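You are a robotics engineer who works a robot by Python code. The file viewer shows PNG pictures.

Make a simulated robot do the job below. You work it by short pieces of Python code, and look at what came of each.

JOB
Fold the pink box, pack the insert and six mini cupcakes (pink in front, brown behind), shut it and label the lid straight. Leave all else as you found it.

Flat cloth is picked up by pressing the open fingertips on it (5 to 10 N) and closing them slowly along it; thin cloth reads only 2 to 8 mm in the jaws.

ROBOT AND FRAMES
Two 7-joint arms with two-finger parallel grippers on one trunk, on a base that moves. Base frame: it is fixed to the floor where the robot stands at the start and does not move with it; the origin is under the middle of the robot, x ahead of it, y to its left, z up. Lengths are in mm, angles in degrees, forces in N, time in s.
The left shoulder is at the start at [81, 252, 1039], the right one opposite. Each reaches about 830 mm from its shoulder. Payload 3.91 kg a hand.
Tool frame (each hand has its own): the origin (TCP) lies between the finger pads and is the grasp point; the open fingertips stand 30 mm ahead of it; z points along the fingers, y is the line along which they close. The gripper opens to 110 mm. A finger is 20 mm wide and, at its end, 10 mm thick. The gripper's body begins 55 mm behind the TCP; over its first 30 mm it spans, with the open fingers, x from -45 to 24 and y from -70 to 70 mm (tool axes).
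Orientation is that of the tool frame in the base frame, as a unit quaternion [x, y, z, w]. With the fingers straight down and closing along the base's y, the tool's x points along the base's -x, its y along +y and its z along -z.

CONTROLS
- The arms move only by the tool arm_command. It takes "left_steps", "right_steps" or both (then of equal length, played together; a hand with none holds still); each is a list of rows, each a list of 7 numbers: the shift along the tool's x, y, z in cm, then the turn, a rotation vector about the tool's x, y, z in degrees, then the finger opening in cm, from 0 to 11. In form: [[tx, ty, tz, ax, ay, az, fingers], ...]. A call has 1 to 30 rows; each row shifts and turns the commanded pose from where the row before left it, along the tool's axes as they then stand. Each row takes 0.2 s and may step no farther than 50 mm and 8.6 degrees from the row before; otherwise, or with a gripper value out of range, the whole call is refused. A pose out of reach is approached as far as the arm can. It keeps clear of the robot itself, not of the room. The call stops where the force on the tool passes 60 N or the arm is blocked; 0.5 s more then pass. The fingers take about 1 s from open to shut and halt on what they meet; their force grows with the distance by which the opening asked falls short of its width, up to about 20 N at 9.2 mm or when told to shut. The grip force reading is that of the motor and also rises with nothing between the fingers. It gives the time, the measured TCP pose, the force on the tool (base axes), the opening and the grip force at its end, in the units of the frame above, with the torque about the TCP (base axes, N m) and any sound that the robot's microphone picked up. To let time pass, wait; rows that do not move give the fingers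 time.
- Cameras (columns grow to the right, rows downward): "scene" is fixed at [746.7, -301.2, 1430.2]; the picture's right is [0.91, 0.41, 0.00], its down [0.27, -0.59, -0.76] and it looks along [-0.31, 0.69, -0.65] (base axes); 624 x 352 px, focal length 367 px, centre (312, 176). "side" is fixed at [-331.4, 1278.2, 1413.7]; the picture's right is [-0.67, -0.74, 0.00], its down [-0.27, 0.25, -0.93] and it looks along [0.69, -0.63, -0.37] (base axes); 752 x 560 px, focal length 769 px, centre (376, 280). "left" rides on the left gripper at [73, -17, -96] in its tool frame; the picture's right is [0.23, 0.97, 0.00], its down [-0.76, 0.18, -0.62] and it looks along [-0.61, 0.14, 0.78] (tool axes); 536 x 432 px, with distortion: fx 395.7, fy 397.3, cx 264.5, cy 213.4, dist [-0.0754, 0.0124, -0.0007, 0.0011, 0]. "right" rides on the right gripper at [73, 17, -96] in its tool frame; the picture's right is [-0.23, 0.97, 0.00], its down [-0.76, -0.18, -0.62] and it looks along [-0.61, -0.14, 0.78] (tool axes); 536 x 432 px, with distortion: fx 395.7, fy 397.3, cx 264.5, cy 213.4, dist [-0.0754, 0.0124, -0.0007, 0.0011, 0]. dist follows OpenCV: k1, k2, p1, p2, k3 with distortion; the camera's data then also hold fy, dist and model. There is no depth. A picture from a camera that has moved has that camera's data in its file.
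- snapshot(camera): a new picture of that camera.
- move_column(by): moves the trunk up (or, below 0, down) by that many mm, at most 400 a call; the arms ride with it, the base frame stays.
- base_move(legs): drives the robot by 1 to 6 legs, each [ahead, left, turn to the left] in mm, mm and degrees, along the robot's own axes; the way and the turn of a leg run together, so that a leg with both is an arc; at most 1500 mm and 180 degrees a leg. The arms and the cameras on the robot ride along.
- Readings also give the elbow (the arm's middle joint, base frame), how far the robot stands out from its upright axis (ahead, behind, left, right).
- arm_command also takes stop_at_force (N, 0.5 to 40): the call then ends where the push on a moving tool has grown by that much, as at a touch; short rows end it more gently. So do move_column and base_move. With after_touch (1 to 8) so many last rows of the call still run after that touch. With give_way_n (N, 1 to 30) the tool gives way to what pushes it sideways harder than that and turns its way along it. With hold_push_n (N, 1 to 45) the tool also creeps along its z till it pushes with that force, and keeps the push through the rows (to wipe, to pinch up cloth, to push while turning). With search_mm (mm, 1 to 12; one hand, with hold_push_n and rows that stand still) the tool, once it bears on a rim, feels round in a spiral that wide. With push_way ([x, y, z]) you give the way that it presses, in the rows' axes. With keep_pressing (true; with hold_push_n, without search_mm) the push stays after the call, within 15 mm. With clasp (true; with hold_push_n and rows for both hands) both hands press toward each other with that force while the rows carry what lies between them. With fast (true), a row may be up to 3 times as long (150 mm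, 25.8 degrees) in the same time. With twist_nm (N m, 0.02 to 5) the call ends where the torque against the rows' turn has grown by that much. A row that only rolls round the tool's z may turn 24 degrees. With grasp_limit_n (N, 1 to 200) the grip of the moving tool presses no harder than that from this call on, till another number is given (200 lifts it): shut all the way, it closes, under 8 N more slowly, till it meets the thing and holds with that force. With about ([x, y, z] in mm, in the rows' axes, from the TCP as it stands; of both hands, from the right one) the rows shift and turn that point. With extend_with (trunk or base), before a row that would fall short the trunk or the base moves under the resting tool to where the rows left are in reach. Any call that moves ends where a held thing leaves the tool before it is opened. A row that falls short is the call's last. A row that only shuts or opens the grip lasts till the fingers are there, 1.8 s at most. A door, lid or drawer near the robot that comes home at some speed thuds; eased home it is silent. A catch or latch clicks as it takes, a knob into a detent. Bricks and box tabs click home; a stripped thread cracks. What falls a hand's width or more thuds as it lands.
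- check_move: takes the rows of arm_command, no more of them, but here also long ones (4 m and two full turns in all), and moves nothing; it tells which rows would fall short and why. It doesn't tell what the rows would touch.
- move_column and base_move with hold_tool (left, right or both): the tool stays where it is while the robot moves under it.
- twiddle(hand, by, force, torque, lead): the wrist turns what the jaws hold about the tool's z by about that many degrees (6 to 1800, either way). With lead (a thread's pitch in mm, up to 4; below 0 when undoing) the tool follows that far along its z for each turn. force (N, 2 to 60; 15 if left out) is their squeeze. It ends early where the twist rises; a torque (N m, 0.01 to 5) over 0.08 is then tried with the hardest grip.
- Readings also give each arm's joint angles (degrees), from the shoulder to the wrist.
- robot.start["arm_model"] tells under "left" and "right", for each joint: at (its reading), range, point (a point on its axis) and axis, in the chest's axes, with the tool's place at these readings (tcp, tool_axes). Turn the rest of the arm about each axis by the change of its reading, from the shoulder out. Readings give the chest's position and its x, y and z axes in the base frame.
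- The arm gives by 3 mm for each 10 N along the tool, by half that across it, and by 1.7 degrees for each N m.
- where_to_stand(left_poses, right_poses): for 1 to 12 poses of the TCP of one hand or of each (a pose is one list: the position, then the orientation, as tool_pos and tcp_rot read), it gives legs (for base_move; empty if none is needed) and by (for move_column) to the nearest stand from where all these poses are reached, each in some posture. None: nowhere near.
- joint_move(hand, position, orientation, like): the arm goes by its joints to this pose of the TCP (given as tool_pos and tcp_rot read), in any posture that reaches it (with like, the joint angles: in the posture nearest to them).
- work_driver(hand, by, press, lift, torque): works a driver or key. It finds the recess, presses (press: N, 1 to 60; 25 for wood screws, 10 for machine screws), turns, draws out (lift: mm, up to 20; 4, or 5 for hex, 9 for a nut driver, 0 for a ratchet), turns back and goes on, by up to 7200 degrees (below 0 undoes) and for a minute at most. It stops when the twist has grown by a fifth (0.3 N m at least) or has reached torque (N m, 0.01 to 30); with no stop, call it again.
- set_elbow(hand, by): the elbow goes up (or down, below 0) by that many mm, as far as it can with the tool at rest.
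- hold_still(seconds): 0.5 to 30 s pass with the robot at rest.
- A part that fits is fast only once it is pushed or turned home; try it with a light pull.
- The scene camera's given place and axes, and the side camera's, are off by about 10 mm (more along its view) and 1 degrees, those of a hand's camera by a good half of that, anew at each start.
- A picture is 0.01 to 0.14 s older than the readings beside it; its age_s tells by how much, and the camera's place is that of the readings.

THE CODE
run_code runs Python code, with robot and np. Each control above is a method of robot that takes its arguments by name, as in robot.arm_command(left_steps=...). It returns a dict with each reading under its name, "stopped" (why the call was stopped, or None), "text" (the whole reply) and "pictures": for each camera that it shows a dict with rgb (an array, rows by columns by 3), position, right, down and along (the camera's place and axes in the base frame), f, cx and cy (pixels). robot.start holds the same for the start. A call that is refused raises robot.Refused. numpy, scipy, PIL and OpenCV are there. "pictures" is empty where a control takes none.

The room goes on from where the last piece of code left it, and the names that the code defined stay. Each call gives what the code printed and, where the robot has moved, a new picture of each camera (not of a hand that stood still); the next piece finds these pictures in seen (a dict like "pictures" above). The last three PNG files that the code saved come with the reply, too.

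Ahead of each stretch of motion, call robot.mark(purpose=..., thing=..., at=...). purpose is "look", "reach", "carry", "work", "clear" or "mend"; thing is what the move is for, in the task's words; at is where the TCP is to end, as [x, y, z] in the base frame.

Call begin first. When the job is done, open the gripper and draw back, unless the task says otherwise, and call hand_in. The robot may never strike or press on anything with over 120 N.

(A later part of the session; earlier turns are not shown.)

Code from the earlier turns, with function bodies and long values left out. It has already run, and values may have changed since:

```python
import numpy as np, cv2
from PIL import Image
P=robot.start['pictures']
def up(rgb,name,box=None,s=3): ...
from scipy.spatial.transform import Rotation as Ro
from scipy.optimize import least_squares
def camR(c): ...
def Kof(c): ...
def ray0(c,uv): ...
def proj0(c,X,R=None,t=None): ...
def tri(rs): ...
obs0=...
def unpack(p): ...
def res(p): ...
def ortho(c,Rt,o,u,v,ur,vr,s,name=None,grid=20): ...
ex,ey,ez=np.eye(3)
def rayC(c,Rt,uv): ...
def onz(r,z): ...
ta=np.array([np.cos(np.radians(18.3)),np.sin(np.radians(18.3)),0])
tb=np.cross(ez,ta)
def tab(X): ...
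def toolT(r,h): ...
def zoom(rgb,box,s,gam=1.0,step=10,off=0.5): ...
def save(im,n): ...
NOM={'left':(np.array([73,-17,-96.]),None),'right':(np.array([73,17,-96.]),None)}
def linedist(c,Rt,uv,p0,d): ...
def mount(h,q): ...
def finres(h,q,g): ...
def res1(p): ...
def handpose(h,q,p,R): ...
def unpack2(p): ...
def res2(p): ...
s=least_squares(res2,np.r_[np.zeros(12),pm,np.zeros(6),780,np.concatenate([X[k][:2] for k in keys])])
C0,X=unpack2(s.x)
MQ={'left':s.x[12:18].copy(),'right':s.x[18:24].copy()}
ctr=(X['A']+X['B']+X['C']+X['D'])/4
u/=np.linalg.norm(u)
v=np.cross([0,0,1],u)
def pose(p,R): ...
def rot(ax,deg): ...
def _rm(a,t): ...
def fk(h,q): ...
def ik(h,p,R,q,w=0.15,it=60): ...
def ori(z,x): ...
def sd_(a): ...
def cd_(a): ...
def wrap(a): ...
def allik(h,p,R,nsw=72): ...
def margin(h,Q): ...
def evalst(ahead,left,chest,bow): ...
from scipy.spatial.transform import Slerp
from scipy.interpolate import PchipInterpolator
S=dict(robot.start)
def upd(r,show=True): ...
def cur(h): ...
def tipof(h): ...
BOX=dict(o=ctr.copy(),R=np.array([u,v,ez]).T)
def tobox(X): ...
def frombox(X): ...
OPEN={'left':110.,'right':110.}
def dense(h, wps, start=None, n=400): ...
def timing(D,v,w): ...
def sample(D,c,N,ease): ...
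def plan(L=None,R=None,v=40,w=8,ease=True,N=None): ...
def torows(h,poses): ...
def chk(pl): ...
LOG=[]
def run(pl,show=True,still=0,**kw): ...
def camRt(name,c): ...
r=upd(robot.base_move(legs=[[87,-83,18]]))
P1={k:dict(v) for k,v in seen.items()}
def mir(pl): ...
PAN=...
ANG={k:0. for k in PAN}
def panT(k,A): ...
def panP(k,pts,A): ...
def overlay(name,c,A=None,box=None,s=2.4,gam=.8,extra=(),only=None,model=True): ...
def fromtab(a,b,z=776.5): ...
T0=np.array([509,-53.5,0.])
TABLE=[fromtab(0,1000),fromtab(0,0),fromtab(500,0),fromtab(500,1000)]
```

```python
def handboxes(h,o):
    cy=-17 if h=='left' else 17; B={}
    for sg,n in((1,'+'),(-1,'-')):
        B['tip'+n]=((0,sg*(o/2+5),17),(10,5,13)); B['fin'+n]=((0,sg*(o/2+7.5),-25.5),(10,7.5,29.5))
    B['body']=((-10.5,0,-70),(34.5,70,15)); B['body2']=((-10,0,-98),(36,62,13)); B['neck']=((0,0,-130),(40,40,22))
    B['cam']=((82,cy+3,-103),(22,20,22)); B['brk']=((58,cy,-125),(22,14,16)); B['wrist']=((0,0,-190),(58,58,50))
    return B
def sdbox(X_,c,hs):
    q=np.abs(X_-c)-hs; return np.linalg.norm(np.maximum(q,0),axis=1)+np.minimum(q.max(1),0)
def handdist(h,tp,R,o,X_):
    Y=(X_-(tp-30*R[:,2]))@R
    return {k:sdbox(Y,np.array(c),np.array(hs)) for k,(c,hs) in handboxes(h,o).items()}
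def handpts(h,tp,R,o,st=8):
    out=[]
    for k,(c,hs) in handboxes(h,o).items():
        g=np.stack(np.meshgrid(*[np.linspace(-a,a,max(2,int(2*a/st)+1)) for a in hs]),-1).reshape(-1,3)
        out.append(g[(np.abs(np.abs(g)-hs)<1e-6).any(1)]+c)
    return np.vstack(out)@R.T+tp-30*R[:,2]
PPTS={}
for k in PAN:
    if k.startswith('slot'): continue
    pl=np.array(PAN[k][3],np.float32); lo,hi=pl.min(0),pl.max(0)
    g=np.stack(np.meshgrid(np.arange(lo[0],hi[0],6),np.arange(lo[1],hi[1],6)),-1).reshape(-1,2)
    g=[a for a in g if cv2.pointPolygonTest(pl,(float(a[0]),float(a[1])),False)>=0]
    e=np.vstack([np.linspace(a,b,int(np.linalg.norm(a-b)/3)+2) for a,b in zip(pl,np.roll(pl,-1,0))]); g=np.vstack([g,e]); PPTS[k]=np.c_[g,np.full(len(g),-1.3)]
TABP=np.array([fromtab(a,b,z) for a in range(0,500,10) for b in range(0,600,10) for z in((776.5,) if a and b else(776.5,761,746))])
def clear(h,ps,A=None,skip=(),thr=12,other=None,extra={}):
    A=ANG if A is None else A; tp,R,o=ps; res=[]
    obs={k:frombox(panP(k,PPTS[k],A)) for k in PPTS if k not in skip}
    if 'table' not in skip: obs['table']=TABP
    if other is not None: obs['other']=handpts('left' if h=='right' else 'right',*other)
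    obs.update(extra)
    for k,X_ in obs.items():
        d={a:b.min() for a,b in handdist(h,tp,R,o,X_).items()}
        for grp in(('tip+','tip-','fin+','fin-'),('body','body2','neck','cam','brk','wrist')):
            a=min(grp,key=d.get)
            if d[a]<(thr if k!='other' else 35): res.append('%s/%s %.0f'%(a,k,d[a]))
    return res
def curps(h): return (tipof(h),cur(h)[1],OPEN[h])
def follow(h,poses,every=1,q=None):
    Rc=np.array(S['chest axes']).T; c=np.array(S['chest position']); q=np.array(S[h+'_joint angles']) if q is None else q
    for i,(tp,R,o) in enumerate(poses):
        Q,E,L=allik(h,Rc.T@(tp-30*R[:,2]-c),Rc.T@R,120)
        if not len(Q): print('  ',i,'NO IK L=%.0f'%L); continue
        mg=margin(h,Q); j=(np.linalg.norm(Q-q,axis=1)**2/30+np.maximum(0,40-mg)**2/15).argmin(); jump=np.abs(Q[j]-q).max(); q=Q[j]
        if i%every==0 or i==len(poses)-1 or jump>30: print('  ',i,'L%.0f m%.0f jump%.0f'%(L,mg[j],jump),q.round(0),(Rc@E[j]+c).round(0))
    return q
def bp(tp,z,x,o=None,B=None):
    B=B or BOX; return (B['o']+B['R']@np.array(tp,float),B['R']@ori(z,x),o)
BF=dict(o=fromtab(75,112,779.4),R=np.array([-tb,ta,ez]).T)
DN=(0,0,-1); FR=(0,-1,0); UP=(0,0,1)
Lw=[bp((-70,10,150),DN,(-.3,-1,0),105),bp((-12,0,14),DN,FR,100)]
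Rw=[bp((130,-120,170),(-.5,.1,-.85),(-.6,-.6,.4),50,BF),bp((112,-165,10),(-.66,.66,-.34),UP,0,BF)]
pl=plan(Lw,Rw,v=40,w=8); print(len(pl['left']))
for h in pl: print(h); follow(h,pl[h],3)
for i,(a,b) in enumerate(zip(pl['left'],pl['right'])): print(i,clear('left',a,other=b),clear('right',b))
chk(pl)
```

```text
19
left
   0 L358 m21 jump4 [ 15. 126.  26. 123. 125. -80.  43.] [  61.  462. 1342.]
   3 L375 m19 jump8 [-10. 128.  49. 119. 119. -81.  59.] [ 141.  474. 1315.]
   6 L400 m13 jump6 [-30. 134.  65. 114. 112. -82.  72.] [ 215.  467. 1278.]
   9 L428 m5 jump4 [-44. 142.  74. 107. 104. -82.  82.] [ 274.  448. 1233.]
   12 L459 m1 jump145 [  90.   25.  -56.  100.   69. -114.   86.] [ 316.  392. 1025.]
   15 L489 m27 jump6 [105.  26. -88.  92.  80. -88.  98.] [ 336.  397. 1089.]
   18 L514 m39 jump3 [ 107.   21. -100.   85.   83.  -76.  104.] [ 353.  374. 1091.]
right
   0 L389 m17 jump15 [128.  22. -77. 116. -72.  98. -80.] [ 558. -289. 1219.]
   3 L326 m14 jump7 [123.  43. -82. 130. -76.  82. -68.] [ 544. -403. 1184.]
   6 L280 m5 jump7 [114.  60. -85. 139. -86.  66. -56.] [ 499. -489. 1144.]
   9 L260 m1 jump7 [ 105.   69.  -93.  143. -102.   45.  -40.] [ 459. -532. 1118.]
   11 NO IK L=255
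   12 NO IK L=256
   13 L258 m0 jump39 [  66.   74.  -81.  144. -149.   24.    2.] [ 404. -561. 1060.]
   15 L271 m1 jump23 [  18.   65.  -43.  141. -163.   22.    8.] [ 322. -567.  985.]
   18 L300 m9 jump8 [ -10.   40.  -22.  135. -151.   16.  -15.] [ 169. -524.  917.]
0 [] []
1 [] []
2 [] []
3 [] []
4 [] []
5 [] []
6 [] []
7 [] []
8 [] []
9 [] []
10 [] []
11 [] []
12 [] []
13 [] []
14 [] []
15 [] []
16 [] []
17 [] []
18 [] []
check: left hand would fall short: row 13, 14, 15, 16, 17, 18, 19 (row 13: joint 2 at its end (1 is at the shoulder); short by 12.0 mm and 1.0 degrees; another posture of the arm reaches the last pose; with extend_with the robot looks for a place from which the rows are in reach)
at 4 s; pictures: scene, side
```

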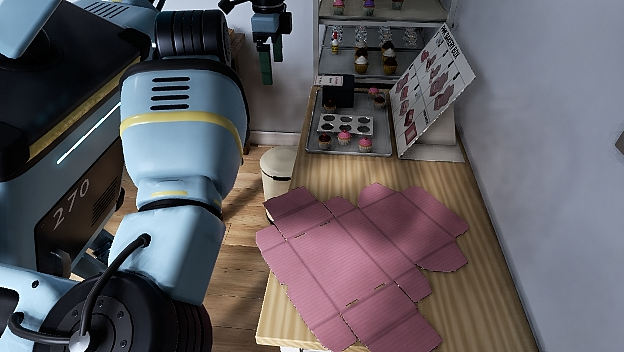

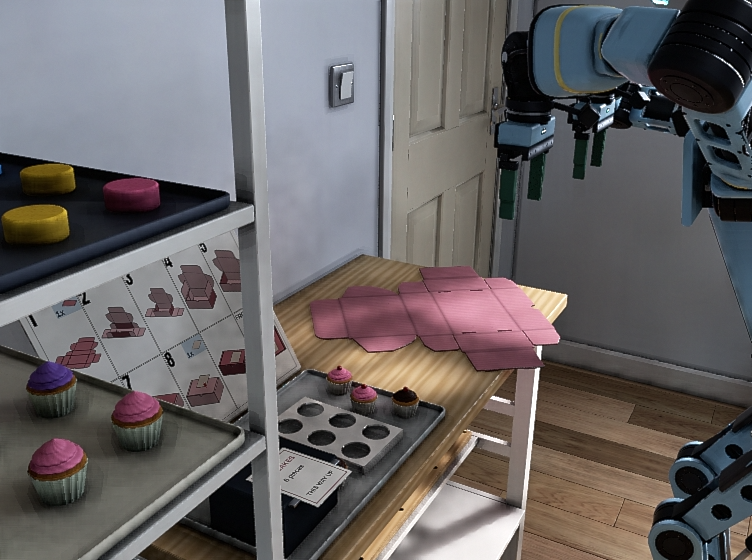

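```python
FING=('tip+','tip-','fin+','fin-')
def touchpose(h,k,A,pt,Rb,o,side=-1,gap=0,also=(),parts=FING):
    # hand (orientation Rb in box axes) slid along panel k's normal until its fingers touch the panel; tip over flat point pt
    Rp,t=panT(k,A); n=Rp[:,2]*side; p0=panP(k,[pt],A)[0]; X_=np.vstack([panP(j,PPTS[j],A) for j in (k,)+tuple(also)])
    d=90.
    for _ in range(200):
        hd=handdist(h,p0+n*d,Rb,o,X_); m=min(hd[a].min() for a in parts)-1.3
        if m<.1 or d<-60: break
        d-=max(m,.1)
    return (frombox(p0+n*(d+gap)),BOX['R']@Rb,o)
BOX0=dict(BOX); BOX.update(BF)
holdL=bp((-12,0,0),DN,FR,100)
for z,pu in (((-.78,.5,-.37),66),((-.7,.55,-.45),66)):
    Rb=ori(z,UP); ps=[]
    for th in (0,20,40,60,80,100,115,125):
        A=dict(ANG,front=th); p_=touchpose('right','front',A,(pu,-116),Rb,0); ps.append(p_)
        print(th,tobox(p_[0]),clear('right',p_,A,other=holdL),clear('left',holdL,A,skip=('base','table')))
    follow('right',ps,q=np.array([30,50,-30,120,-60,30,-90.]))
BOX.update(BOX0)
Rw=[bp((190,-90,170),(-.6,.05,-.8),(-.4,-.8,.3),60,BF),bp((150,-150,60),(-.82,.3,-.48),(-.45,-.2,.85),15,BF),bp((112,-160,5),(-.78,.5,-.37),UP,0,BF)]
pl=plan(None,Rw,v=40,w=8); print(len(pl['right'])); follow('right',pl['right'],2)
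print([clear('right',b) for b in pl['right']])
chk(pl)
```

```text
0 [  66.  -116.   -30.1] ['fin+/front 1', 'fin+/feR -2', 'body/feR -5'] []
20 [  66.  -121.2   -5.5] ['fin+/front 1', 'fin+/feR 1', 'body/feR 2'] []
40 [  66.  -115.8   18.2] ['fin+/front 1', 'fin+/feR 3', 'body/feR 7'] []
60 [  66.  -103.8   35.7] ['tip+/front 1', 'fin+/feR 8', 'body/feR 9'] []
80 [ 66.  -88.3  46.4] ['tip+/front 1', 'body/feR 11'] []
100 [ 66.  -68.8  50.7] ['tip+/front 1', 'body/feR 11'] []
115 [ 66.  -56.   49.7] ['tip+/front 1'] []
125 [ 66.  -46.3  46.3] ['tip+/front 1', 'body/feR 11', 'tip+/other 30'] []
   0 L367 m23 jump50 [  48.   55.  -80.  121.  -39.  -14. -104.] [ 390. -506.  948.]
   1 L343 m18 jump5 [  53.   57.  -85.  126.  -36.  -18. -105.] [ 403. -511.  965.]
   2 L326 m14 jump8 [  61.   59.  -90.  130.  -33.  -21. -104.] [ 421. -510.  984.]
   3 L319 m13 jump7 [  64.   59.  -90.  131.  -26.  -21. -108.] [ 430. -509.  993.]
   4 L321 m13 jump6 [  67.   59.  -90.  131.  -20.  -21. -111.] [ 438. -506. 1000.]
   5 L331 m15 jump4 [  70.   58.  -90.  129.  -15.  -19. -113.] [ 447. -500. 1003.]
   6 L341 m17 jump2 [  72.   57.  -90.  127.  -13.  -18. -113.] [ 452. -496. 1004.]
   7 L350 m19 jump2 [  72.   57.  -90.  125.  -13.  -17. -113.] [ 455. -491. 1003.]
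0 [  66.  -116.   -34.8] ['fin+/front 1', 'fin+/feR -0', 'body/feR -1'] []
20 [  66.  -121.9   -7.4] ['fin+/front 1', 'fin+/feR 3', 'body/feR 8'] []
40 [  66.  -116.3   17.6] ['fin+/front 1', 'fin+/feR 7'] []
60 [  66.  -103.7   35.7] ['tip+/front 1', 'fin+/feR 11'] []
80 [ 66.  -88.7  46.4] ['tip+/front 1'] []
100 [ 66.  -68.7  50.6] ['tip+/front 1'] []
115 [ 66.  -55.5  49.5] ['tip+/front 1'] []
125 [ 66.  -46.4  46.4] ['tip+/front 1', 'tip+/other 30'] []
   0 L351 m19 jump54 [  43.   53.  -75.  125.  -20.  -24. -123.] [ 378. -502.  935.]
   1 L324 m14 jump6 [  44.   55.  -75.  130.  -16.  -28. -126.] [ 380. -509.  944.]
   2 L307 m10 jump6 [  46.   56.  -74.  134.  -10.  -30. -130.] [ 389. -511.  953.]
   3 L300 m9 jump6 [  50.   56.  -74.  135.   -4.  -32. -132.] [ 400. -509.  960.]
   4 L301 m9 jump5 [  53.   56.  -73.  135.    1.  -32. -134.] [ 410. -505.  965.]
   5 L312 m11 jump5 [  57.   55.  -73.  133.    5.  -31. -135.] [ 421. -498.  968.]
   6 L322 m13 jump2 [  58.   55.  -73.  131.    8.  -30. -137.] [ 427. -493.  969.]
   7 L331 m15 jump2 [  59.   54.  -74.  129.    9.  -29. -137.] [ 430. -490.  969.]
19
   0 L388 m18 jump16 [128.  24. -78. 117. -72.  97. -83.] [ 557. -297. 1222.]
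   2 L349 m19 jump9 [122.  42. -79. 125. -74.  88. -85.] [ 544. -402. 1183.]
   4 L327 m14 jump9 [114.  61. -78. 130. -75.  76. -91.] [ 495. -495. 1146.]
   6 L321 m13 jump9 [104.  73. -79. 131. -75.  61. -96.] [ 445. -545. 1126.]
   8 L317 m12 jump7 [ 92.  77. -77. 132. -75.  49. -91.] [ 422. -561. 1111.]
   10 L304 m10 jump10 [ 87.  80. -83. 134. -76.  35. -85.] [ 404. -572. 1108.]
   12 L293 m7 jump11 [  96.   81. -106.  137.  -79.   17.  -77.] [ 401. -575. 1111.]
   14 L294 m7 jump17 [ 107.   76. -132.  137.  -73.   -4.  -76.] [ 422. -561. 1111.]
   16 L304 m10 jump9 [  97.   69. -133.  134.  -72.  -22.  -70.] [ 445. -538. 1081.]
   18 L317 m12 jump4 [  87.   62. -130.  132.  -69.  -33.  -66.] [ 456. -515. 1047.]
[[], [], [], [], [], [], [], [], [], [], [], [], [], [], [], [], [], [], []]
check: every row is in reach
at 4 s; pictures: scene, side
```

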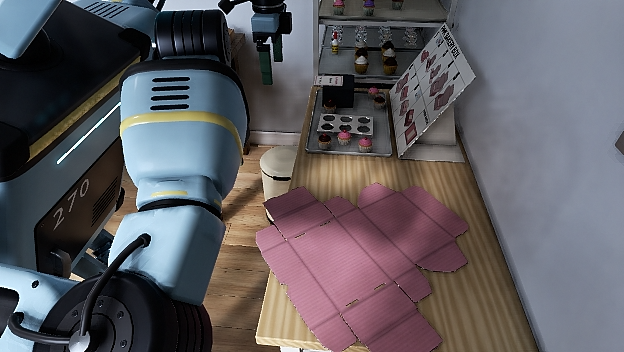

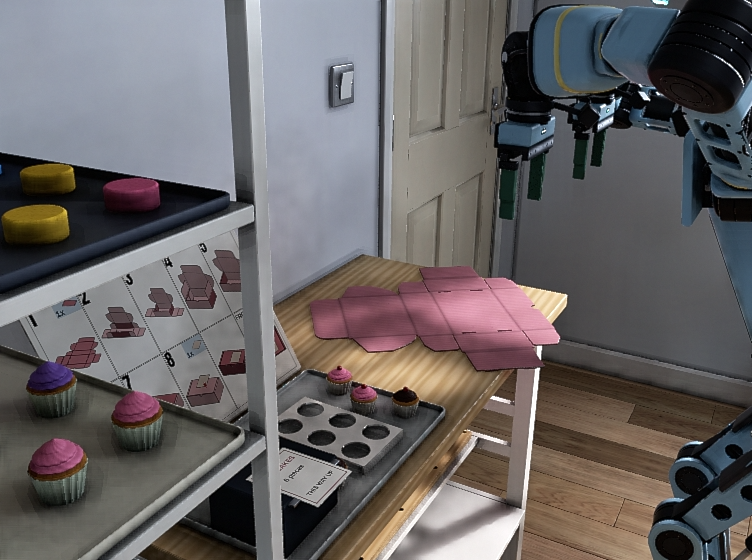

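```python
Rw=[bp((190,-90,170),(-.6,.05,-.8),(-.4,-.8,.3),60,BF),bp((150,-150,60),(-.82,.3,-.48),(-.45,-.2,.85),15,BF),bp((100,-168,-5),(-.78,.5,-.37),UP,0,BF)]
robot.mark(purpose='reach',thing='front wall of the pink box',at=list(map(float,Rw[-1][0]-30*Rw[-1][1][:,2])))
r=run(plan(None,Rw,v=40,w=8))
t_,R_,_=bp((-12,0,70),DN,FR)
robot.mark(purpose='reach',thing='floor of the pink box',at=list(map(float,frombox((-12,0,30)))))
r=upd(robot.joint_move(hand='left',position=list(map(float,t_+30*ez)),orientation=Ro.from_matrix(R_).as_quat().tolist(),like=[107,21,-100,85,83,-76,104]))
```

```text
t 8.2 stopped: None
  left tip [ 341.2  367.6 1091. ] box [-313.4   30.6  311.6] F [0.2, 0.0, 0.1] M [0.0, -0.02, 0.0] w 110.1 0.0 q [18, 125, 22, 124, 125, -81, 40]
  right tip [417.9 -70.3 774.9] box [  -5.  -289.6   -4.4] F [0.2, 0.3, -0.2] M [0.01, 0.02, 0.01] w 0.0 15.5 q [7, 54, -38, 131, -141, 12, -15]
  > right joints allow a turn about the tool's z of: [240.0, -180.0]
Traceback (most recent call last):
  File "code18", line 7, in <module>
    r=upd(robot.joint_move(hand='left',position=list(map(float,t_+30*ez)),orientation=Ro.from_matrix(R_).as_quat().tolist(),like=[107,21,-100,85,83,-76,104]))
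          ~~~~~~~~~~~~~~~~^^^^^^^^^^^^^^^^^^^^^^^^^^^^^^^^^^^^^^^^^^^^^^^^^^^^^^^^^^^^^^^^^^^^^^^^^^^^^^^^^^^^^^^^^^^^^^^^^^^^^^^^^^^^^^^^^^^^^^^^^^^^^^^^^^^
Refused: it found no way there; nothing moved
at 8 s; pictures: scene, right, side
```

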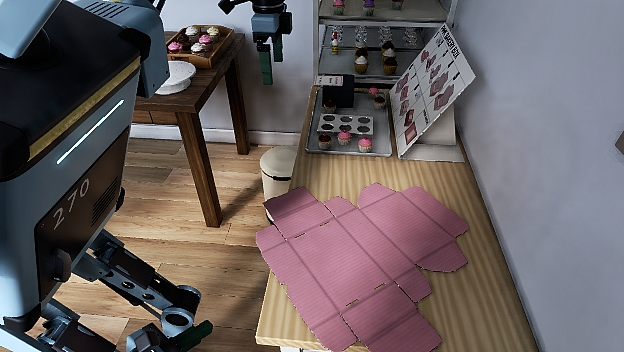

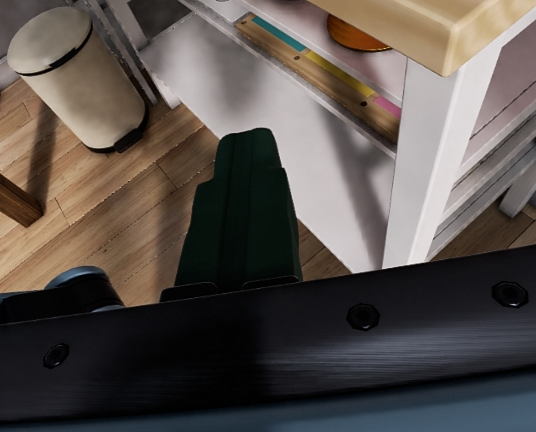

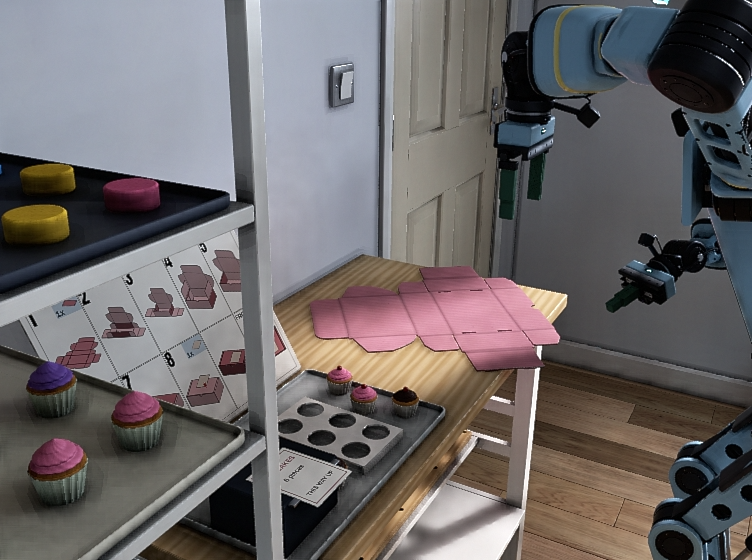

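```python
def chestT(): return np.array(S['chest position']),np.array(S['chest axes']).T
def iks(h,tp,R,n=120):
    c,Rc=chestT(); Q,E,L=allik(h,Rc.T@(tp-30*R[:,2]-c),Rc.T@R,n); return Q,E@Rc.T+c,L
def jpath(h,q0,q1,n=21):
    c,Rc=chestT(); Pp=np.array([Rc@fk(h,q0+(q1-q0)*s_)[0]+c for s_ in np.linspace(0,1,n)])
    d=Pp[-1]-Pp[0]; tt=np.clip((Pp-Pp[0])@d/max(d@d,1e-6),0,1)
    return np.linalg.norm(Pp-Pp[0]-np.outer(tt,d),axis=1).max(),min(Pp[0,2],Pp[-1,2])-Pp[:,2].min(),Pp
q0=np.array(S['left_joint angles'])
print('swivel now'); Q,E,L=iks('left',tipof('left'),cur('left')[1],72)
for q,e in zip(Q,E):
    if q[5]<0: print(q.round(0),e.round(0))
for nm,tp in (('above',bp((-12,0,70),DN,FR)),('lean',bp((-60,0,100),(.5,.2,-.8),FR))):
    Q,E,L=iks('left',tp[0],tp[1],48); print(nm)
    for q,e in zip(Q,E):
        dv,sk,_=jpath('left',q0,q); print(q.round(0),e.round(0),'m%.0f dev %.0f sink %.0f'%(margin('left',q),dv,sk))
```

```text
swivel now
[ 126.   72.  -70.  124.  111. -113.   57.] [ 107.  522. 1182.]
[ 140.   73.  -85.  124.  112. -108.   55.] [  95.  520. 1202.]
[ 154.   72. -101.  124.  114. -104.   53.] [  85.  516. 1223.]
[ 166.   71. -116.  124.  115. -100.   51.] [  76.  511. 1244.]
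[ -54.  108.  110.  124.  111. -113.   57.] [ 107.  522. 1182.]
[ -40.  107.   95.  124.  112. -108.   55.] [  95.  520. 1202.]
[ -26.  108.   79.  124.  114. -104.   53.] [  85.  516. 1223.]
[ -14.  109.   64.  124.  115. -100.   51.] [  76.  511. 1244.]
[ -3. 111.  52. 124. 117. -96.  49.] [  68.  504. 1264.]
[  5. 114.  42. 124. 119. -92.  47.] [  61.  495. 1285.]
[ 11. 118.  34. 124. 121. -88.  45.] [  56.  485. 1305.]
[ 15. 121.  27. 124. 123. -84.  43.] [  51.  473. 1325.]
[ 18. 125.  22. 124. 126. -81.  40.] [  48.  460. 1344.]
[ 21. 129.  17. 124. 128. -77.  37.] [  47.  446. 1362.]
[ 22. 133.  13. 124. 131. -73.  34.] [  46.  430. 1379.]
[ 24. 137.  10. 124. 134. -70.  31.] [  48.  413. 1395.]
[ 25. 142.   7. 124. 138. -67.  27.] [  50.  396. 1411.]
[ 25. 146.   4. 124. 141. -64.  24.] [  54.  377. 1424.]
above
[  79.   13.  -49.   88.   49. -113.   91.] [325. 323. 965.] m2 dev 205 sink 27
[  83.   16.  -56.   88.   56. -109.   95.] [329. 340. 984.] m6 dev 196 sink 22
[  87.   18.  -63.   88.   62. -105.   98.] [ 333.  355. 1006.] m10 dev 188 sink 17
[  92.   20.  -70.   88.   67. -100.  100.] [ 337.  367. 1029.] m15 dev 180 sink 13
[ 97.  22. -78.  88.  73. -95. 102.] [ 341.  375. 1053.] m20 dev 172 sink 9
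[103.  22. -85.  88.  78. -89. 103.] [ 345.  380. 1079.] m26 dev 164 sink 6
[108.  23. -93.  88.  83. -84. 104.] [ 349.  382. 1105.] m31 dev 156 sink 4
[ 114.   22. -100.   88.   88.  -79.  105.] [ 353.  380. 1130.] m36 dev 148 sink 2
[ 119.   21. -108.   88.   94.  -73.  105.] [ 357.  375. 1156.] m39 dev 139 sink 2
[ 124.   19. -115.   88.   99.  -68.  104.] [ 361.  367. 1181.] m32 dev 131 sink 3
[ 128.   16. -122.   88.  105.  -63.  103.] [ 364.  355. 1204.] m25 dev 122 sink 4
[ 133.   14. -129.   88.  111.  -57.  101.] [ 367.  341. 1226.] m18 dev 114 sink 6
[ 136.   10. -135.   88.  118.  -53.   98.] [ 370.  324. 1245.] m12 dev 105 sink 8
[ 140.    6. -141.   88.  125.  -48.   95.] [ 372.  304. 1262.] m6 dev 98 sink 11
[  79.   13.  -49.   88. -131.  113.  -89.] [325. 323. 965.] m2 dev 255 sink 6
[  83.   16.  -56.   88. -124.  109.  -85.] [329. 340. 984.] m6 dev 254 sink 3
[  87.   18.  -63.   88. -118.  105.  -82.] [ 333.  355. 1006.] m10 dev 254 sink 1
[  92.   20.  -70.   88. -113.  100.  -80.] [ 337.  367. 1029.] m15 dev 254 sink 0
[  97.   22.  -78.   88. -107.   95.  -78.] [ 341.  375. 1053.] m20 dev 254 sink 0
[ 103.   22.  -85.   88. -102.   89.  -77.] [ 345.  380. 1079.] m26 dev 254 sink 0
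[108.  23. -93.  88. -97.  84. -76.] [ 349.  382. 1105.] m31 dev 255 sink 0
[ 114.   22. -100.   88.  -92.   79.  -75.] [ 353.  380. 1130.] m36 dev 255 sink 0
[ 119.   21. -108.   88.  -86.   73.  -75.] [ 357.  375. 1156.] m39 dev 255 sink 0
[ 124.   19. -115.   88.  -81.   68.  -76.] [ 361.  367. 1181.] m32 dev 254 sink 0
[ 128.   16. -122.   88.  -75.   63.  -77.] [ 364.  355. 1204.] m25 dev 252 sink 0
[ 133.   14. -129.   88.  -69.   57.  -79.] [ 367.  341. 1226.] m18 dev 248 sink 0
[ 136.   10. -135.   88.  -62.   53.  -82.] [ 370.  324. 1245.] m12 dev 243 sink 0
[ 140.    6. -141.   88.  -55.   48.  -85.] [ 372.  304. 1262.] m6 dev 236 sink 3
lean
[  41.   -9.   -7.  125.    5. -110.   53.] [207. 170. 840.] m5 dev 180 sink 38
[  42.   -3.  -11.  125.   11. -109.   60.] [203. 205. 838.] m6 dev 178 sink 36
[  44.    3.  -15.  125.   16. -108.   67.] [200. 240. 841.] m7 dev 176 sink 35
[  46.    9.  -19.  125.   21. -105.   74.] [198. 274. 847.] m10 dev 173 sink 32
[  48.   15.  -24.  125.   26. -103.   80.] [197. 308. 858.] m12 dev 171 sink 29
[ 51.  21. -28. 125.  30. -99.  87.] [198. 340. 874.] m16 dev 168 sink 26
[ 55.  26. -34. 125.  34. -96.  92.] [199. 369. 893.] m19 dev 165 sink 22
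[ 59.  32. -40. 125.  37. -92.  98.] [202. 396. 915.] m19 dev 163 sink 19
[ 64.  36. -47. 125.  40. -88. 103.] [206. 420. 941.] m19 dev 160 sink 15
[ 71.  40. -54. 125.  43. -83. 109.] [211. 440. 970.] m19 dev 158 sink 12
[ 78.  44. -63. 125.  45. -78. 114.] [ 218.  456. 1000.] m19 dev 155 sink 8
[ 86.  46. -73. 125.  46. -73. 119.] [ 225.  468. 1033.] m19 dev 153 sink 5
[ 96.  47. -84. 125.  48. -68. 124.] [ 232.  476. 1066.] m19 dev 150 sink 2
[105.  47. -95. 125.  49. -63. 129.] [ 241.  479. 1100.] m19 dev 146 sink 0
[ 114.   46. -105.  125.   49.  -58.  134.] [ 250.  477. 1134.] m19 dev 143 sink 0
[ 123.   44. -115.  125.   49.  -53.  139.] [ 259.  471. 1168.] m19 dev 138 sink 0
[ 130.   41. -124.  125.   48.  -48.  145.] [ 268.  461. 1200.] m19 dev 134 sink 0
[ 137.   37. -132.  125.   47.  -43.  152.] [ 278.  446. 1231.] m15 dev 130 sink 0
[ 142.   32. -139.  125.   44.  -38.  159.] [ 287.  427. 1259.] m8 dev 127 sink 0
[ 147.   27. -145.  125.   40.  -33.  168.] [ 296.  405. 1284.] m2 dev 125 sink 1
[  40.  -22.    0.  125.   -6. -110.   38.] [219. 103. 858.] m1 dev 184 sink 37
[  41.  -16.   -4.  125.   -0. -110.   45.] [213. 136. 847.] m5 dev 182 sink 38
[  44.    3.  -15.  125. -164.  108. -113.] [200. 240. 841.] m0 dev 195 sink 0
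[  46.    9.  -19.  125. -159.  105. -106.] [198. 274. 847.] m5 dev 194 sink 0
[  48.   15.  -24.  125. -154.  103. -100.] [197. 308. 858.] m10 dev 193 sink 0
[  51.   21.  -28.  125. -150.   99.  -93.] [198. 340. 874.] m14 dev 192 sink 0
[  55.   26.  -34.  125. -146.   96.  -88.] [199. 369. 893.] m18 dev 192 sink 0
[  59.   32.  -40.  125. -143.   92.  -82.] [202. 396. 915.] m19 dev 191 sink 0
[  64.   36.  -47.  125. -140.   88.  -77.] [206. 420. 941.] m19 dev 191 sink 0
[  71.   40.  -54.  125. -137.   83.  -71.] [211. 440. 970.] m19 dev 192 sink 0
[  78.   44.  -63.  125. -135.   78.  -66.] [ 218.  456. 1000.] m19 dev 193 sink 0
[  86.   46.  -73.  125. -134.   73.  -61.] [ 225.  468. 1033.] m19 dev 194 sink 0
[  96.   47.  -84.  125. -132.   68.  -56.] [ 232.  476. 1066.] m19 dev 195 sink 0
[ 105.   47.  -95.  125. -131.   63.  -51.] [ 241.  479. 1100.] m19 dev 197 sink 0
[ 114.   46. -105.  125. -131.   58.  -46.] [ 250.  477. 1134.] m19 dev 199 sink 0
[ 123.   44. -115.  125. -131.   53.  -41.] [ 259.  471. 1168.] m19 dev 200 sink 0
[ 130.   41. -124.  125. -132.   48.  -35.] [ 268.  461. 1200.] m19 dev 202 sink 0
[ 137.   37. -132.  125. -133.   43.  -28.] [ 278.  446. 1231.] m15 dev 203 sink 0
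[ 142.   32. -139.  125. -136.   38.  -21.] [ 287.  427. 1259.] m8 dev 204 sink 1
[ 147.   27. -145.  125. -140.   33.  -12.] [ 296.  405. 1284.] m2 dev 206 sink 4
[-66. 134.  75. 125.  49. -58. 134.] [ 250.  477. 1134.] m0 dev 57 sink 0
[-57. 136.  65. 125.  49. -53. 139.] [ 259.  471. 1168.] m9 dev 64 sink 0
[-50. 139.  56. 125.  48. -48. 145.] [ 268.  461. 1200.] m8 dev 72 sink 0
[-43. 143.  48. 125.  47. -43. 152.] [ 278.  446. 1231.] m4 dev 79 sink 0
[ -66.  134.   75.  125. -131.   58.  -46.] [ 250.  477. 1134.] m0 dev 208 sink 0
[ -57.  136.   65.  125. -131.   53.  -41.] [ 259.  471. 1168.] m9 dev 207 sink 0
[ -50.  139.   56.  125. -132.   48.  -35.] [ 268.  461. 1200.] m8 dev 208 sink 0
[ -43.  143.   48.  125. -133.   43.  -28.] [ 278.  446. 1231.] m4 dev 210 sink 0
at 8 s; pictures: none, as the robot has not moved
```

```python
done=False
for tp in (bp((-20,0,120),DN,FR),bp((-40,0,130),(.25,.1,-.95),(-.2,-1,0)),bp((-80,0,160),(.25,.1,-.95),(-.4,-1,0)),bp((-120,10,200),(.3,.1,-.95),(-.5,-1,0))):
    Q,E,L=iks('left',tp[0],tp[1],72); k=(Q[:,5]<0)&(Q[:,1]<90); Q=Q[k]; mg=margin('left',Q); i=mg.argmax()
    for j in (i,min(i+3,len(Q)-1)):
        try:
            r=robot.joint_move(hand='left',position=list(map(float,tp[0]-30*tp[1][:,2])),orientation=Ro.from_matrix(tp[1]).as_quat().tolist(),like=Q[j].round(1).tolist())
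            upd(r); done=True; break
        except robot.Refused as e: print(tobox(tp[0]),Q[j].round(0),jpath('left',q0,Q[j])[:2],e)
    if done: break
```

```text
[-20.  -0. 120.] [ 125.   23. -107.   92.   98.  -76.  105.] (np.float64(126.47852057994389), np.float64(3.8655843297166257)) it found no way there; nothing moved
[-20.  -0. 120.] [ 135.   18. -122.   92.  109.  -65.  102.] (np.float64(110.61444863968796), np.float64(5.0983874335863675)) it found no way there; nothing moved
t 12.4 stopped: None
  left tip [551.6 188.6 909.5] box [-38.9  -0.2 130.1] F [-0.1, 0.7, -0.7] M [0.01, 0.02, 0.03] w 110.1 0.1 q [107, 36, -83, 111, 72, -83, 102]
  right tip [417.1 -70.5 774.8] box [  -5.4 -290.2   -4.6] F [-0.6, -0.3, -0.5] M [0.0, 0.02, 0.01] w 0.0 15.1 q [7, 54, -38, 131, -142, 12, -15]
at 12 s; pictures: scene, left, side
```

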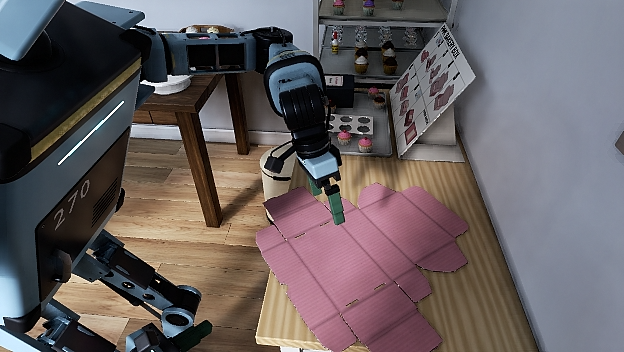

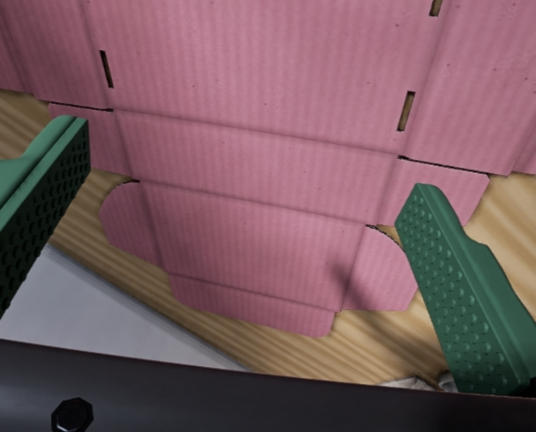

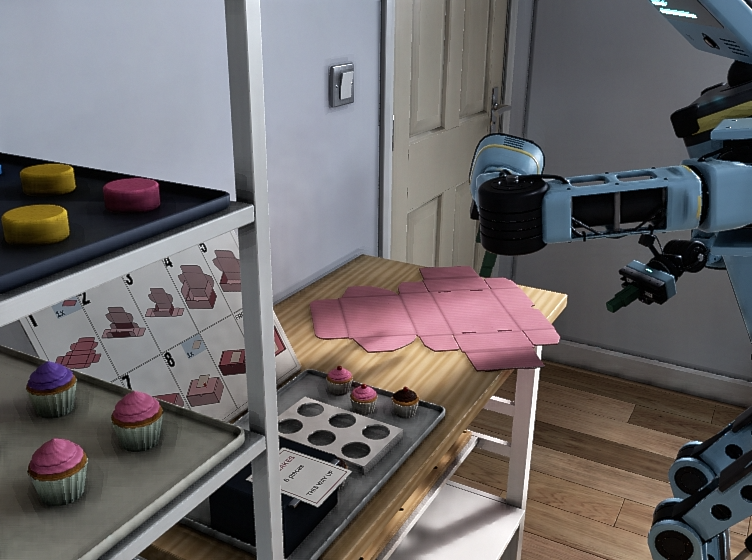

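```python
P2={k:dict(v) for k,v in seen.items()}
save(overlay('left',seen['left']),'a.png')
robot.mark(purpose='reach',thing='floor of the pink box',at=list(map(float,frombox((-12,0,30)))))
pl=plan([bp((-16,0,45),(.04,.02,-1),FR,102),bp((-12,0,9),DN,FR,100)],v=35); r=run(pl)
r=run(plan([bp((-12,0,-8),DN,FR,100)],v=3,ease=False),stop_at_force=4)
```

```text
t 13.9 stopped: None
  left tip [572.9 173.6 788.1] box [-12.8  -0.6   8.7] F [-0.1, 0.4, 0.6] M [-0.01, 0.0, -0.01] w 100.2 0.0 q [99, 22, -90, 85, 75, -83, 103]
  right tip [417.2 -70.5 774.9] box [  -5.4 -290.1   -4.5] F [-0.1, -0.2, 0.0] M [0.02, -0.03, 0.01] w 0.0 15.5 q [7, 54, -38, 131, -141, 12, -15]
  > left joints allow a turn about the tool's z of: [270.0, -70.0]
t 15.3 stopped: stopped in row 4 (left hand): the force on the tool changed by as much as was asked; the commanded pose now lies on the row's line, as far along as the tool got
  left tip [574.6 174.5 782.9] box [-12.    1.    3.5] F [0.6, 0.1, 0.2] M [0.0, 0.03, 0.02] w 100.2 0.0 q [98, 21, -90, 84, 74, -82, 102]
  right tip [417.1 -70.5 774.9] box [  -5.4 -290.2   -4.5] F [0.5, -0.9, 0.6] M [-0.02, -0.01, 0.0] w 0.0 15.9 q [7, 54, -38, 131, -141, 12, -15]
  > left joints allow a turn about the tool's z of: [270.0, -70.0]
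at 15 s; pictures: scene, left, side, a.png
```

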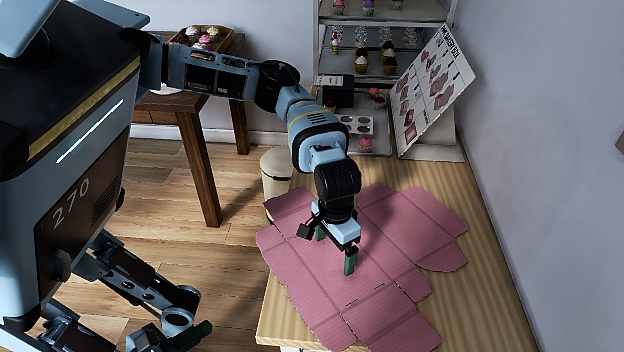

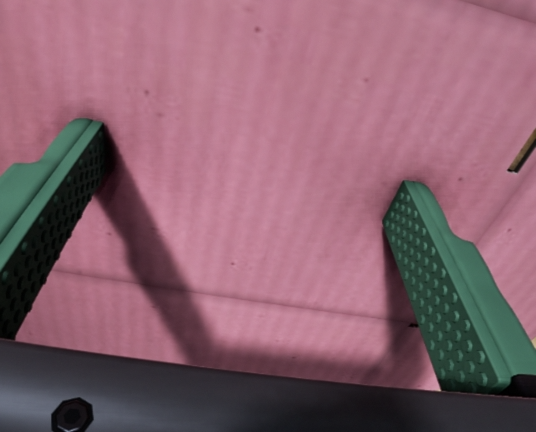

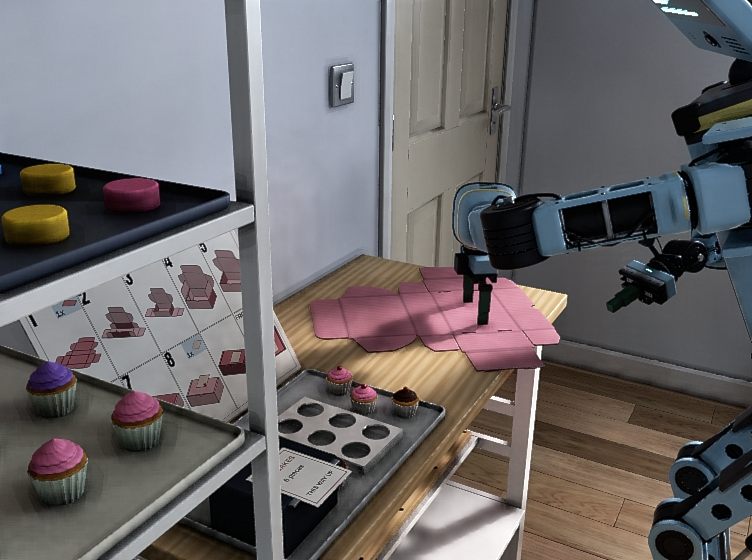

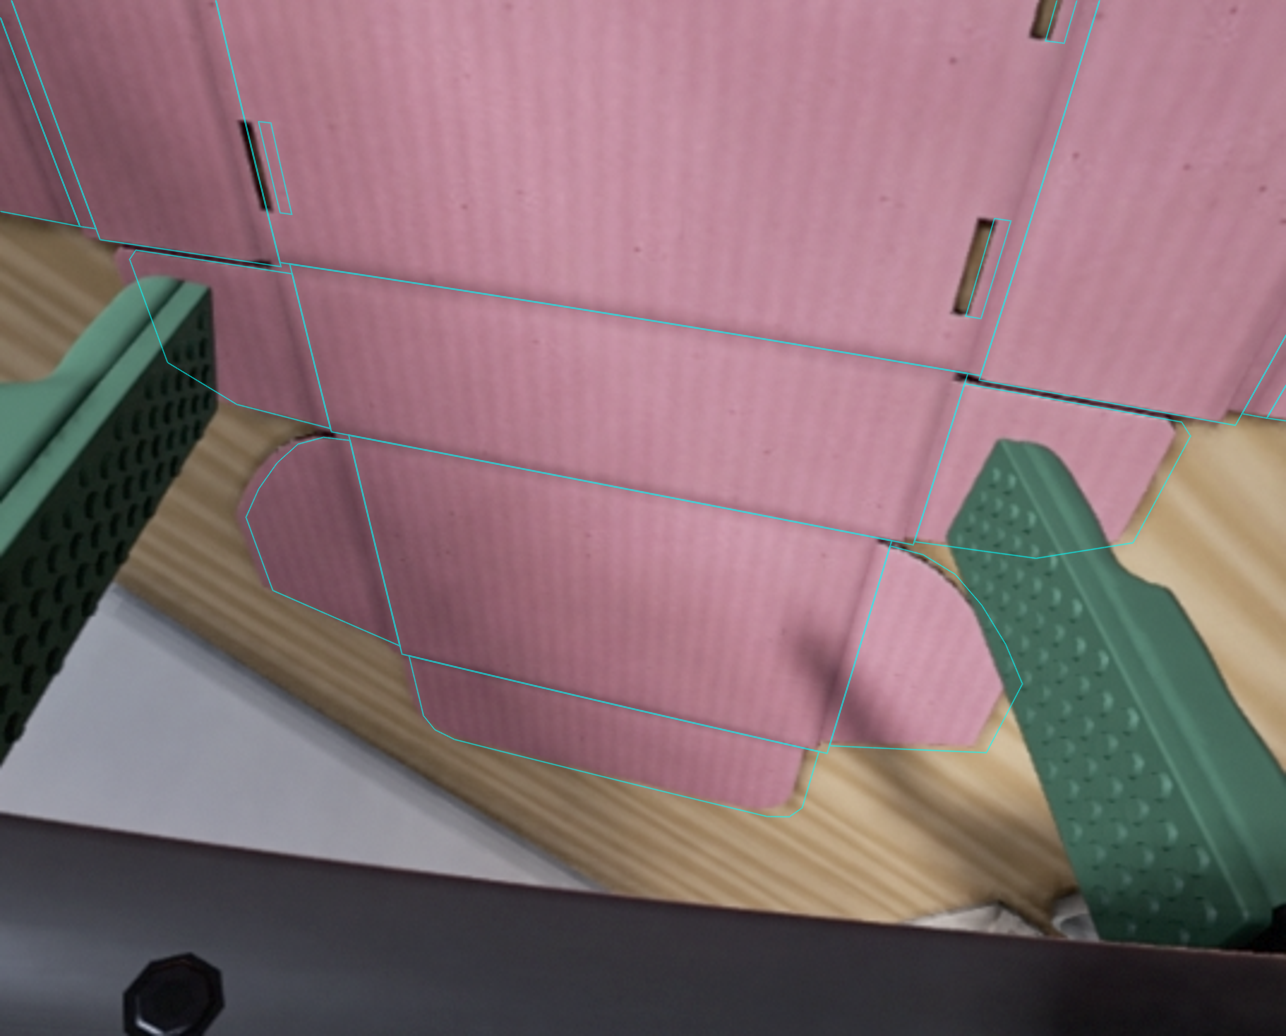

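```python
from scipy.ndimage import map_coordinates
P3={k:dict(v) for k,v in seen.items()}
def pinkf(rgb):
    r_,g_,b_=[rgb[...,i].astype(float) for i in range(3)]; return np.clip((b_-g_)+.5*(r_-g_),0,None)
def outline(step=6):
    out=[]
    allp={k:np.array(PAN[k][3],np.float32) for k in PAN if not k.startswith('slot')}
    for k,pl in allp.items():
        for a,b in zip(pl,np.roll(pl,-1,0)):
            Ln=np.linalg.norm(b-a)
            if Ln<14: continue
            t=(b-a)/Ln; n=np.array([t[1],-t[0]])
            if cv2.pointPolygonTest(pl,tuple(map(float,(a+b)/2+n*.5)),False)>0: n=-n
            for s_ in np.arange(4,Ln-3,step):
                p=a+t*s_
                free=all(cv2.pointPolygonTest(q,tuple(map(float,p+n*d)),False)<0 for q in allp.values() for d in(1,4,8))
                if free: out.append((k,p.astype(float),t.astype(float),n.astype(float)))
    return out
OUT=outline()
def findedges(name,c,Rt,X_,Xt,Xn,rad=6):
    f=pinkf(c['rgb']); off=0 if 'dist' in c else -.5; H,W=f.shape; res=[]
    Y=(X_-Rt[1])@Rt[0]; ok=(Y[:,2]>20)&(np.hypot(Y[:,0],Y[:,1])<1.1*Y[:,2])
    uv=proj0(c,X_,*Rt); tt=proj0(c,Xt,*Rt)-uv; nn=proj0(c,Xn,*Rt)-uv; tt/=np.linalg.norm(tt,axis=1)[:,None]
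    N_=np.c_[tt[:,1],-tt[:,0]]; N_*=np.sign((N_*nn).sum(1))[:,None]; ds=np.arange(-rad-3,rad+3.01,.25)
    for i in np.where(ok&(uv[:,0]>8)&(uv[:,0]<W-8)&(uv[:,1]>8)&(uv[:,1]<H-8))[0]:
        pr=np.mean([map_coordinates(f,(uv[i]+off+tt[i]*e+np.outer(ds,N_[i]))[:,::-1].T,order=1) for e in(-1.5,0,1.5)],0)
        a,b=pr[:10].mean(),pr[-10:].mean()
        if a<22 or b>.4*a: continue
        j=np.argmax(pr<(a+b)/2)
        if j<8 or j>len(ds)-8: continue
        d=np.interp((a+b)/2,[pr[j],pr[j-1]],[ds[j],ds[j-1]]); res.append((i,uv[i]+d*N_[i],N_[i]))
    return res
views=[('scene',P['scene']),('side',P['side']),('left',P['left']),('right',P['right']),('left',P1['left']),('right',P1['right']),('left',P2['left']),('left',P3['left'])]
FP=np.array([o[1] for o in OUT]); FT=FP+np.array([o[2] for o in OUT]); FN=FP+np.array([o[3] for o in OUT])
def unp(p):
    Rts=[]
    for i,(n,c) in enumerate(views):
        if n in('scene','side'):
            q=p[0:6] if n=='scene' else p[6:12]; Rts.append((Ro.from_rotvec(np.radians(q[:3])).as_matrix()@camR(c),c['position']+q[3:]))
        else:
            Rn=camR(c)@NOM[n][1].T; pn=np.array(c['position'])-Rn@NOM[n][0]; e=p[36+6*(i-2):42+6*(i-2)]
            Rts.append(handpose(n,p[12:18] if n=='left' else p[18:24],pn+e[3:],Ro.from_rotvec(np.radians(e[:3])).as_matrix()@Rn))
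    f=lambda F:(np.c_[F*p[33:35],np.zeros(len(F))]@rot(ez,p[32]).T+p[29:32])
    return Rts,f
pp=np.r_[s.x[:29],ctr,-34,1,1,0,np.zeros(36)]
slotobs=[(6,(101,21),(243,121)),(6,(101,49),(267,210)),(6,(-101,21),(986,219)),(6,(-101,49),(960,314)),(6,(-101,-21),(1039,39)),(7,(-101,49),(513.5*2.4+1.2,171*2.4+1.2))]
for it,rad in enumerate((9,5,3)):
    Rts,f=unp(pp); EO=[findedges(n,c,Rt,f(FP),f(FT),f(FN),rad) for (n,c),Rt in zip(views,Rts)]
    def res3(p,split=False):
        Rts,f=unp(p); X_=f(FP); r=[res1(p[12:29]),p[[0,1,2,6,7,8]]/.7,p[[3,4,5,9,10,11]]/9,(p[36:].reshape(-1,6)/[.12,.12,.12,1,1,1]).ravel(),[(p[31]-782.3)/1.,p[35]]]
        for (n,c),Rt,E in zip(views,Rts,EO):
            if E: r.append(((proj0(c,X_[[e[0] for e in E]],*Rt)-np.array([e[1] for e in E]))*np.array([e[2] for e in E])).sum(1)/1.5)
        for i,fp,uv in slotobs: r.append((proj0(views[i][1],f(np.array([fp],float)),*Rts[i])[0]-(np.array(uv)/2.4-.5))/1.)
        return r if split else np.concatenate(r)
    s3=least_squares(res3,pp,loss='soft_l1',f_scale=1.5); pp=s3.x
print([len(E) for E in EO],[round(float(np.sqrt(np.mean(np.square(a)))),2) for a in res3(pp,True)])
print(pp[:12].round(2).tolist()); print(pp[12:24].round(2).tolist(),pp[24:36].round(3).tolist()); print(pp[36:].reshape(-1,6).round(2).tolist())
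```

```text
[226, 256, 168, 37, 117, 102, 109, 0] [0.71, 0.57, 0.59, 11.42, 0.35, 0.21, 0.21, 0.35, 0.21, 0.25, 0.21, 0.51, 1.64, 1.15, 0.3, 1.11, 0.95, 0.57]
[0.44, 0.57, -0.12, -4.24, -8.0, 7.63, -0.44, 0.44, -0.14, 3.56, 3.98, -0.68]
[-0.07, -0.07, 0.71, -0.44, 4.33, 13.24, -0.08, -0.3, -0.12, -1.44, 4.37, -1.63] [9.603, 55.091, 29.744, 20.631, -52.824, 585.238, 165.944, 781.799, -34.118, 0.995, 0.997, -0.0]
[[0.0, -0.04, -0.05, -0.42, -1.91, 0.61], [0.0, -0.0, -0.01, 0.1, 0.01, 0.03], [-0.07, 0.06, 0.0, 0.01, -0.49, -0.63], [0.01, -0.01, -0.04, -0.04, -0.14, -0.04], [0.18, 0.0, 0.08, -1.81, 0.32, -0.17], [0.02, 0.0, -0.05, 40.3, 55.28, 0.65]]
at 15 s; pictures: none, as the robot has not moved
```

```python
slotobs[-1]=(7,(-101,-21),(513.5*2.4+1.2,171*2.4+1.2)); slotobs.append((7,(-106,68),(409.5*2.4+1.2,325*2.4+1.2)))
pp[-6:]=0
s3=least_squares(res3,pp,loss='soft_l1',f_scale=1.5); pp=s3.x
print([round(float(np.sqrt(np.mean(np.square(a)))),2) for a in res3(pp,True)])
print(pp[:12].round(2).tolist()); print(pp[12:24].round(2).tolist(),pp[24:36].round(3).tolist()); print(pp[36:].reshape(-1,6).round(2).tolist())
Rts,f=unp(pp); C0['scene'],C0['side']=Rts[:2]; MQ={'left':pp[12:18].copy(),'right':pp[18:24].copy()}
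ZB=782.3
BOX.update(o=np.array([pp[29],pp[30],ZB]),R=rot(ez,pp[32]))
r_=[rayC(P1['right'],Rts[5],(150+134/3.4-.5,184/3.4-.5)),rayC(P['right'],Rts[3],obs0['right']['T']),rayC(P['scene'],Rts[0],obs0['scene']['T']),rayC(P['side'],Rts[1],obs0['side']['T'])]
print([onz(a,ZB-2.7) for a in r_])
for uv in [(306,100),(290,175)]: print(onz(rayC(P['scene'],Rts[0],uv),ZB-2.7))
print(onz(rayC(P['side'],Rts[1],(295+338/5,245+47/5)),ZB-2.7))
save(overlay('left',P3['left']),'a.png')
save(overlay('left',P2['left']),'b.png')
p_,R_=cur('left'); print(R_.T@(P3['left']['position']-p_), np.degrees(np.arccos(-R_[2,2])))
```

```text
[0.73, 0.55, 0.64, 0.54, 0.24, 0.21, 0.21, 0.36, 0.21, 0.24, 0.2, 0.49, 1.57, 1.11, 0.18, 1.1, 0.83, 0.95, 1.17]
[0.44, 0.51, -0.1, -3.84, -7.93, 8.86, -0.44, 0.46, -0.11, 2.45, 6.21, 0.9]
[-0.12, -0.14, 0.63, -0.37, 4.11, 13.5, -0.12, -0.4, -0.16, -1.26, 4.23, -1.43] [9.605, 55.079, 29.804, 20.656, -52.63, 586.024, 166.724, 781.963, -34.079, 0.996, 0.999, 0.0]
[[0.01, -0.02, -0.07, -0.23, -1.38, 1.04], [0.02, -0.01, -0.02, 0.29, 0.21, 0.19], [-0.05, 0.04, -0.0, 0.14, -0.25, -0.47], [0.02, -0.03, -0.03, 0.09, -0.04, 0.08], [0.19, -0.0, 0.04, -1.18, 0.87, 0.18], [0.01, -0.03, 0.04, 0.73, 0.36, -0.68]]
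[array([509. , -52.7, 779.6]), array([509.4, -53.4, 779.6]), array([511.1, -53.6, 779.6]), array([509.6, -52.5, 779.6])]
[215.3 800.3 779.6]
[358.3 386.6 779.6]
[988.9 109.3 779.6]
[ 73.1 -16.1 -96.6] 0.11460498770251672
at 15 s; pictures: a.png, b.png
```

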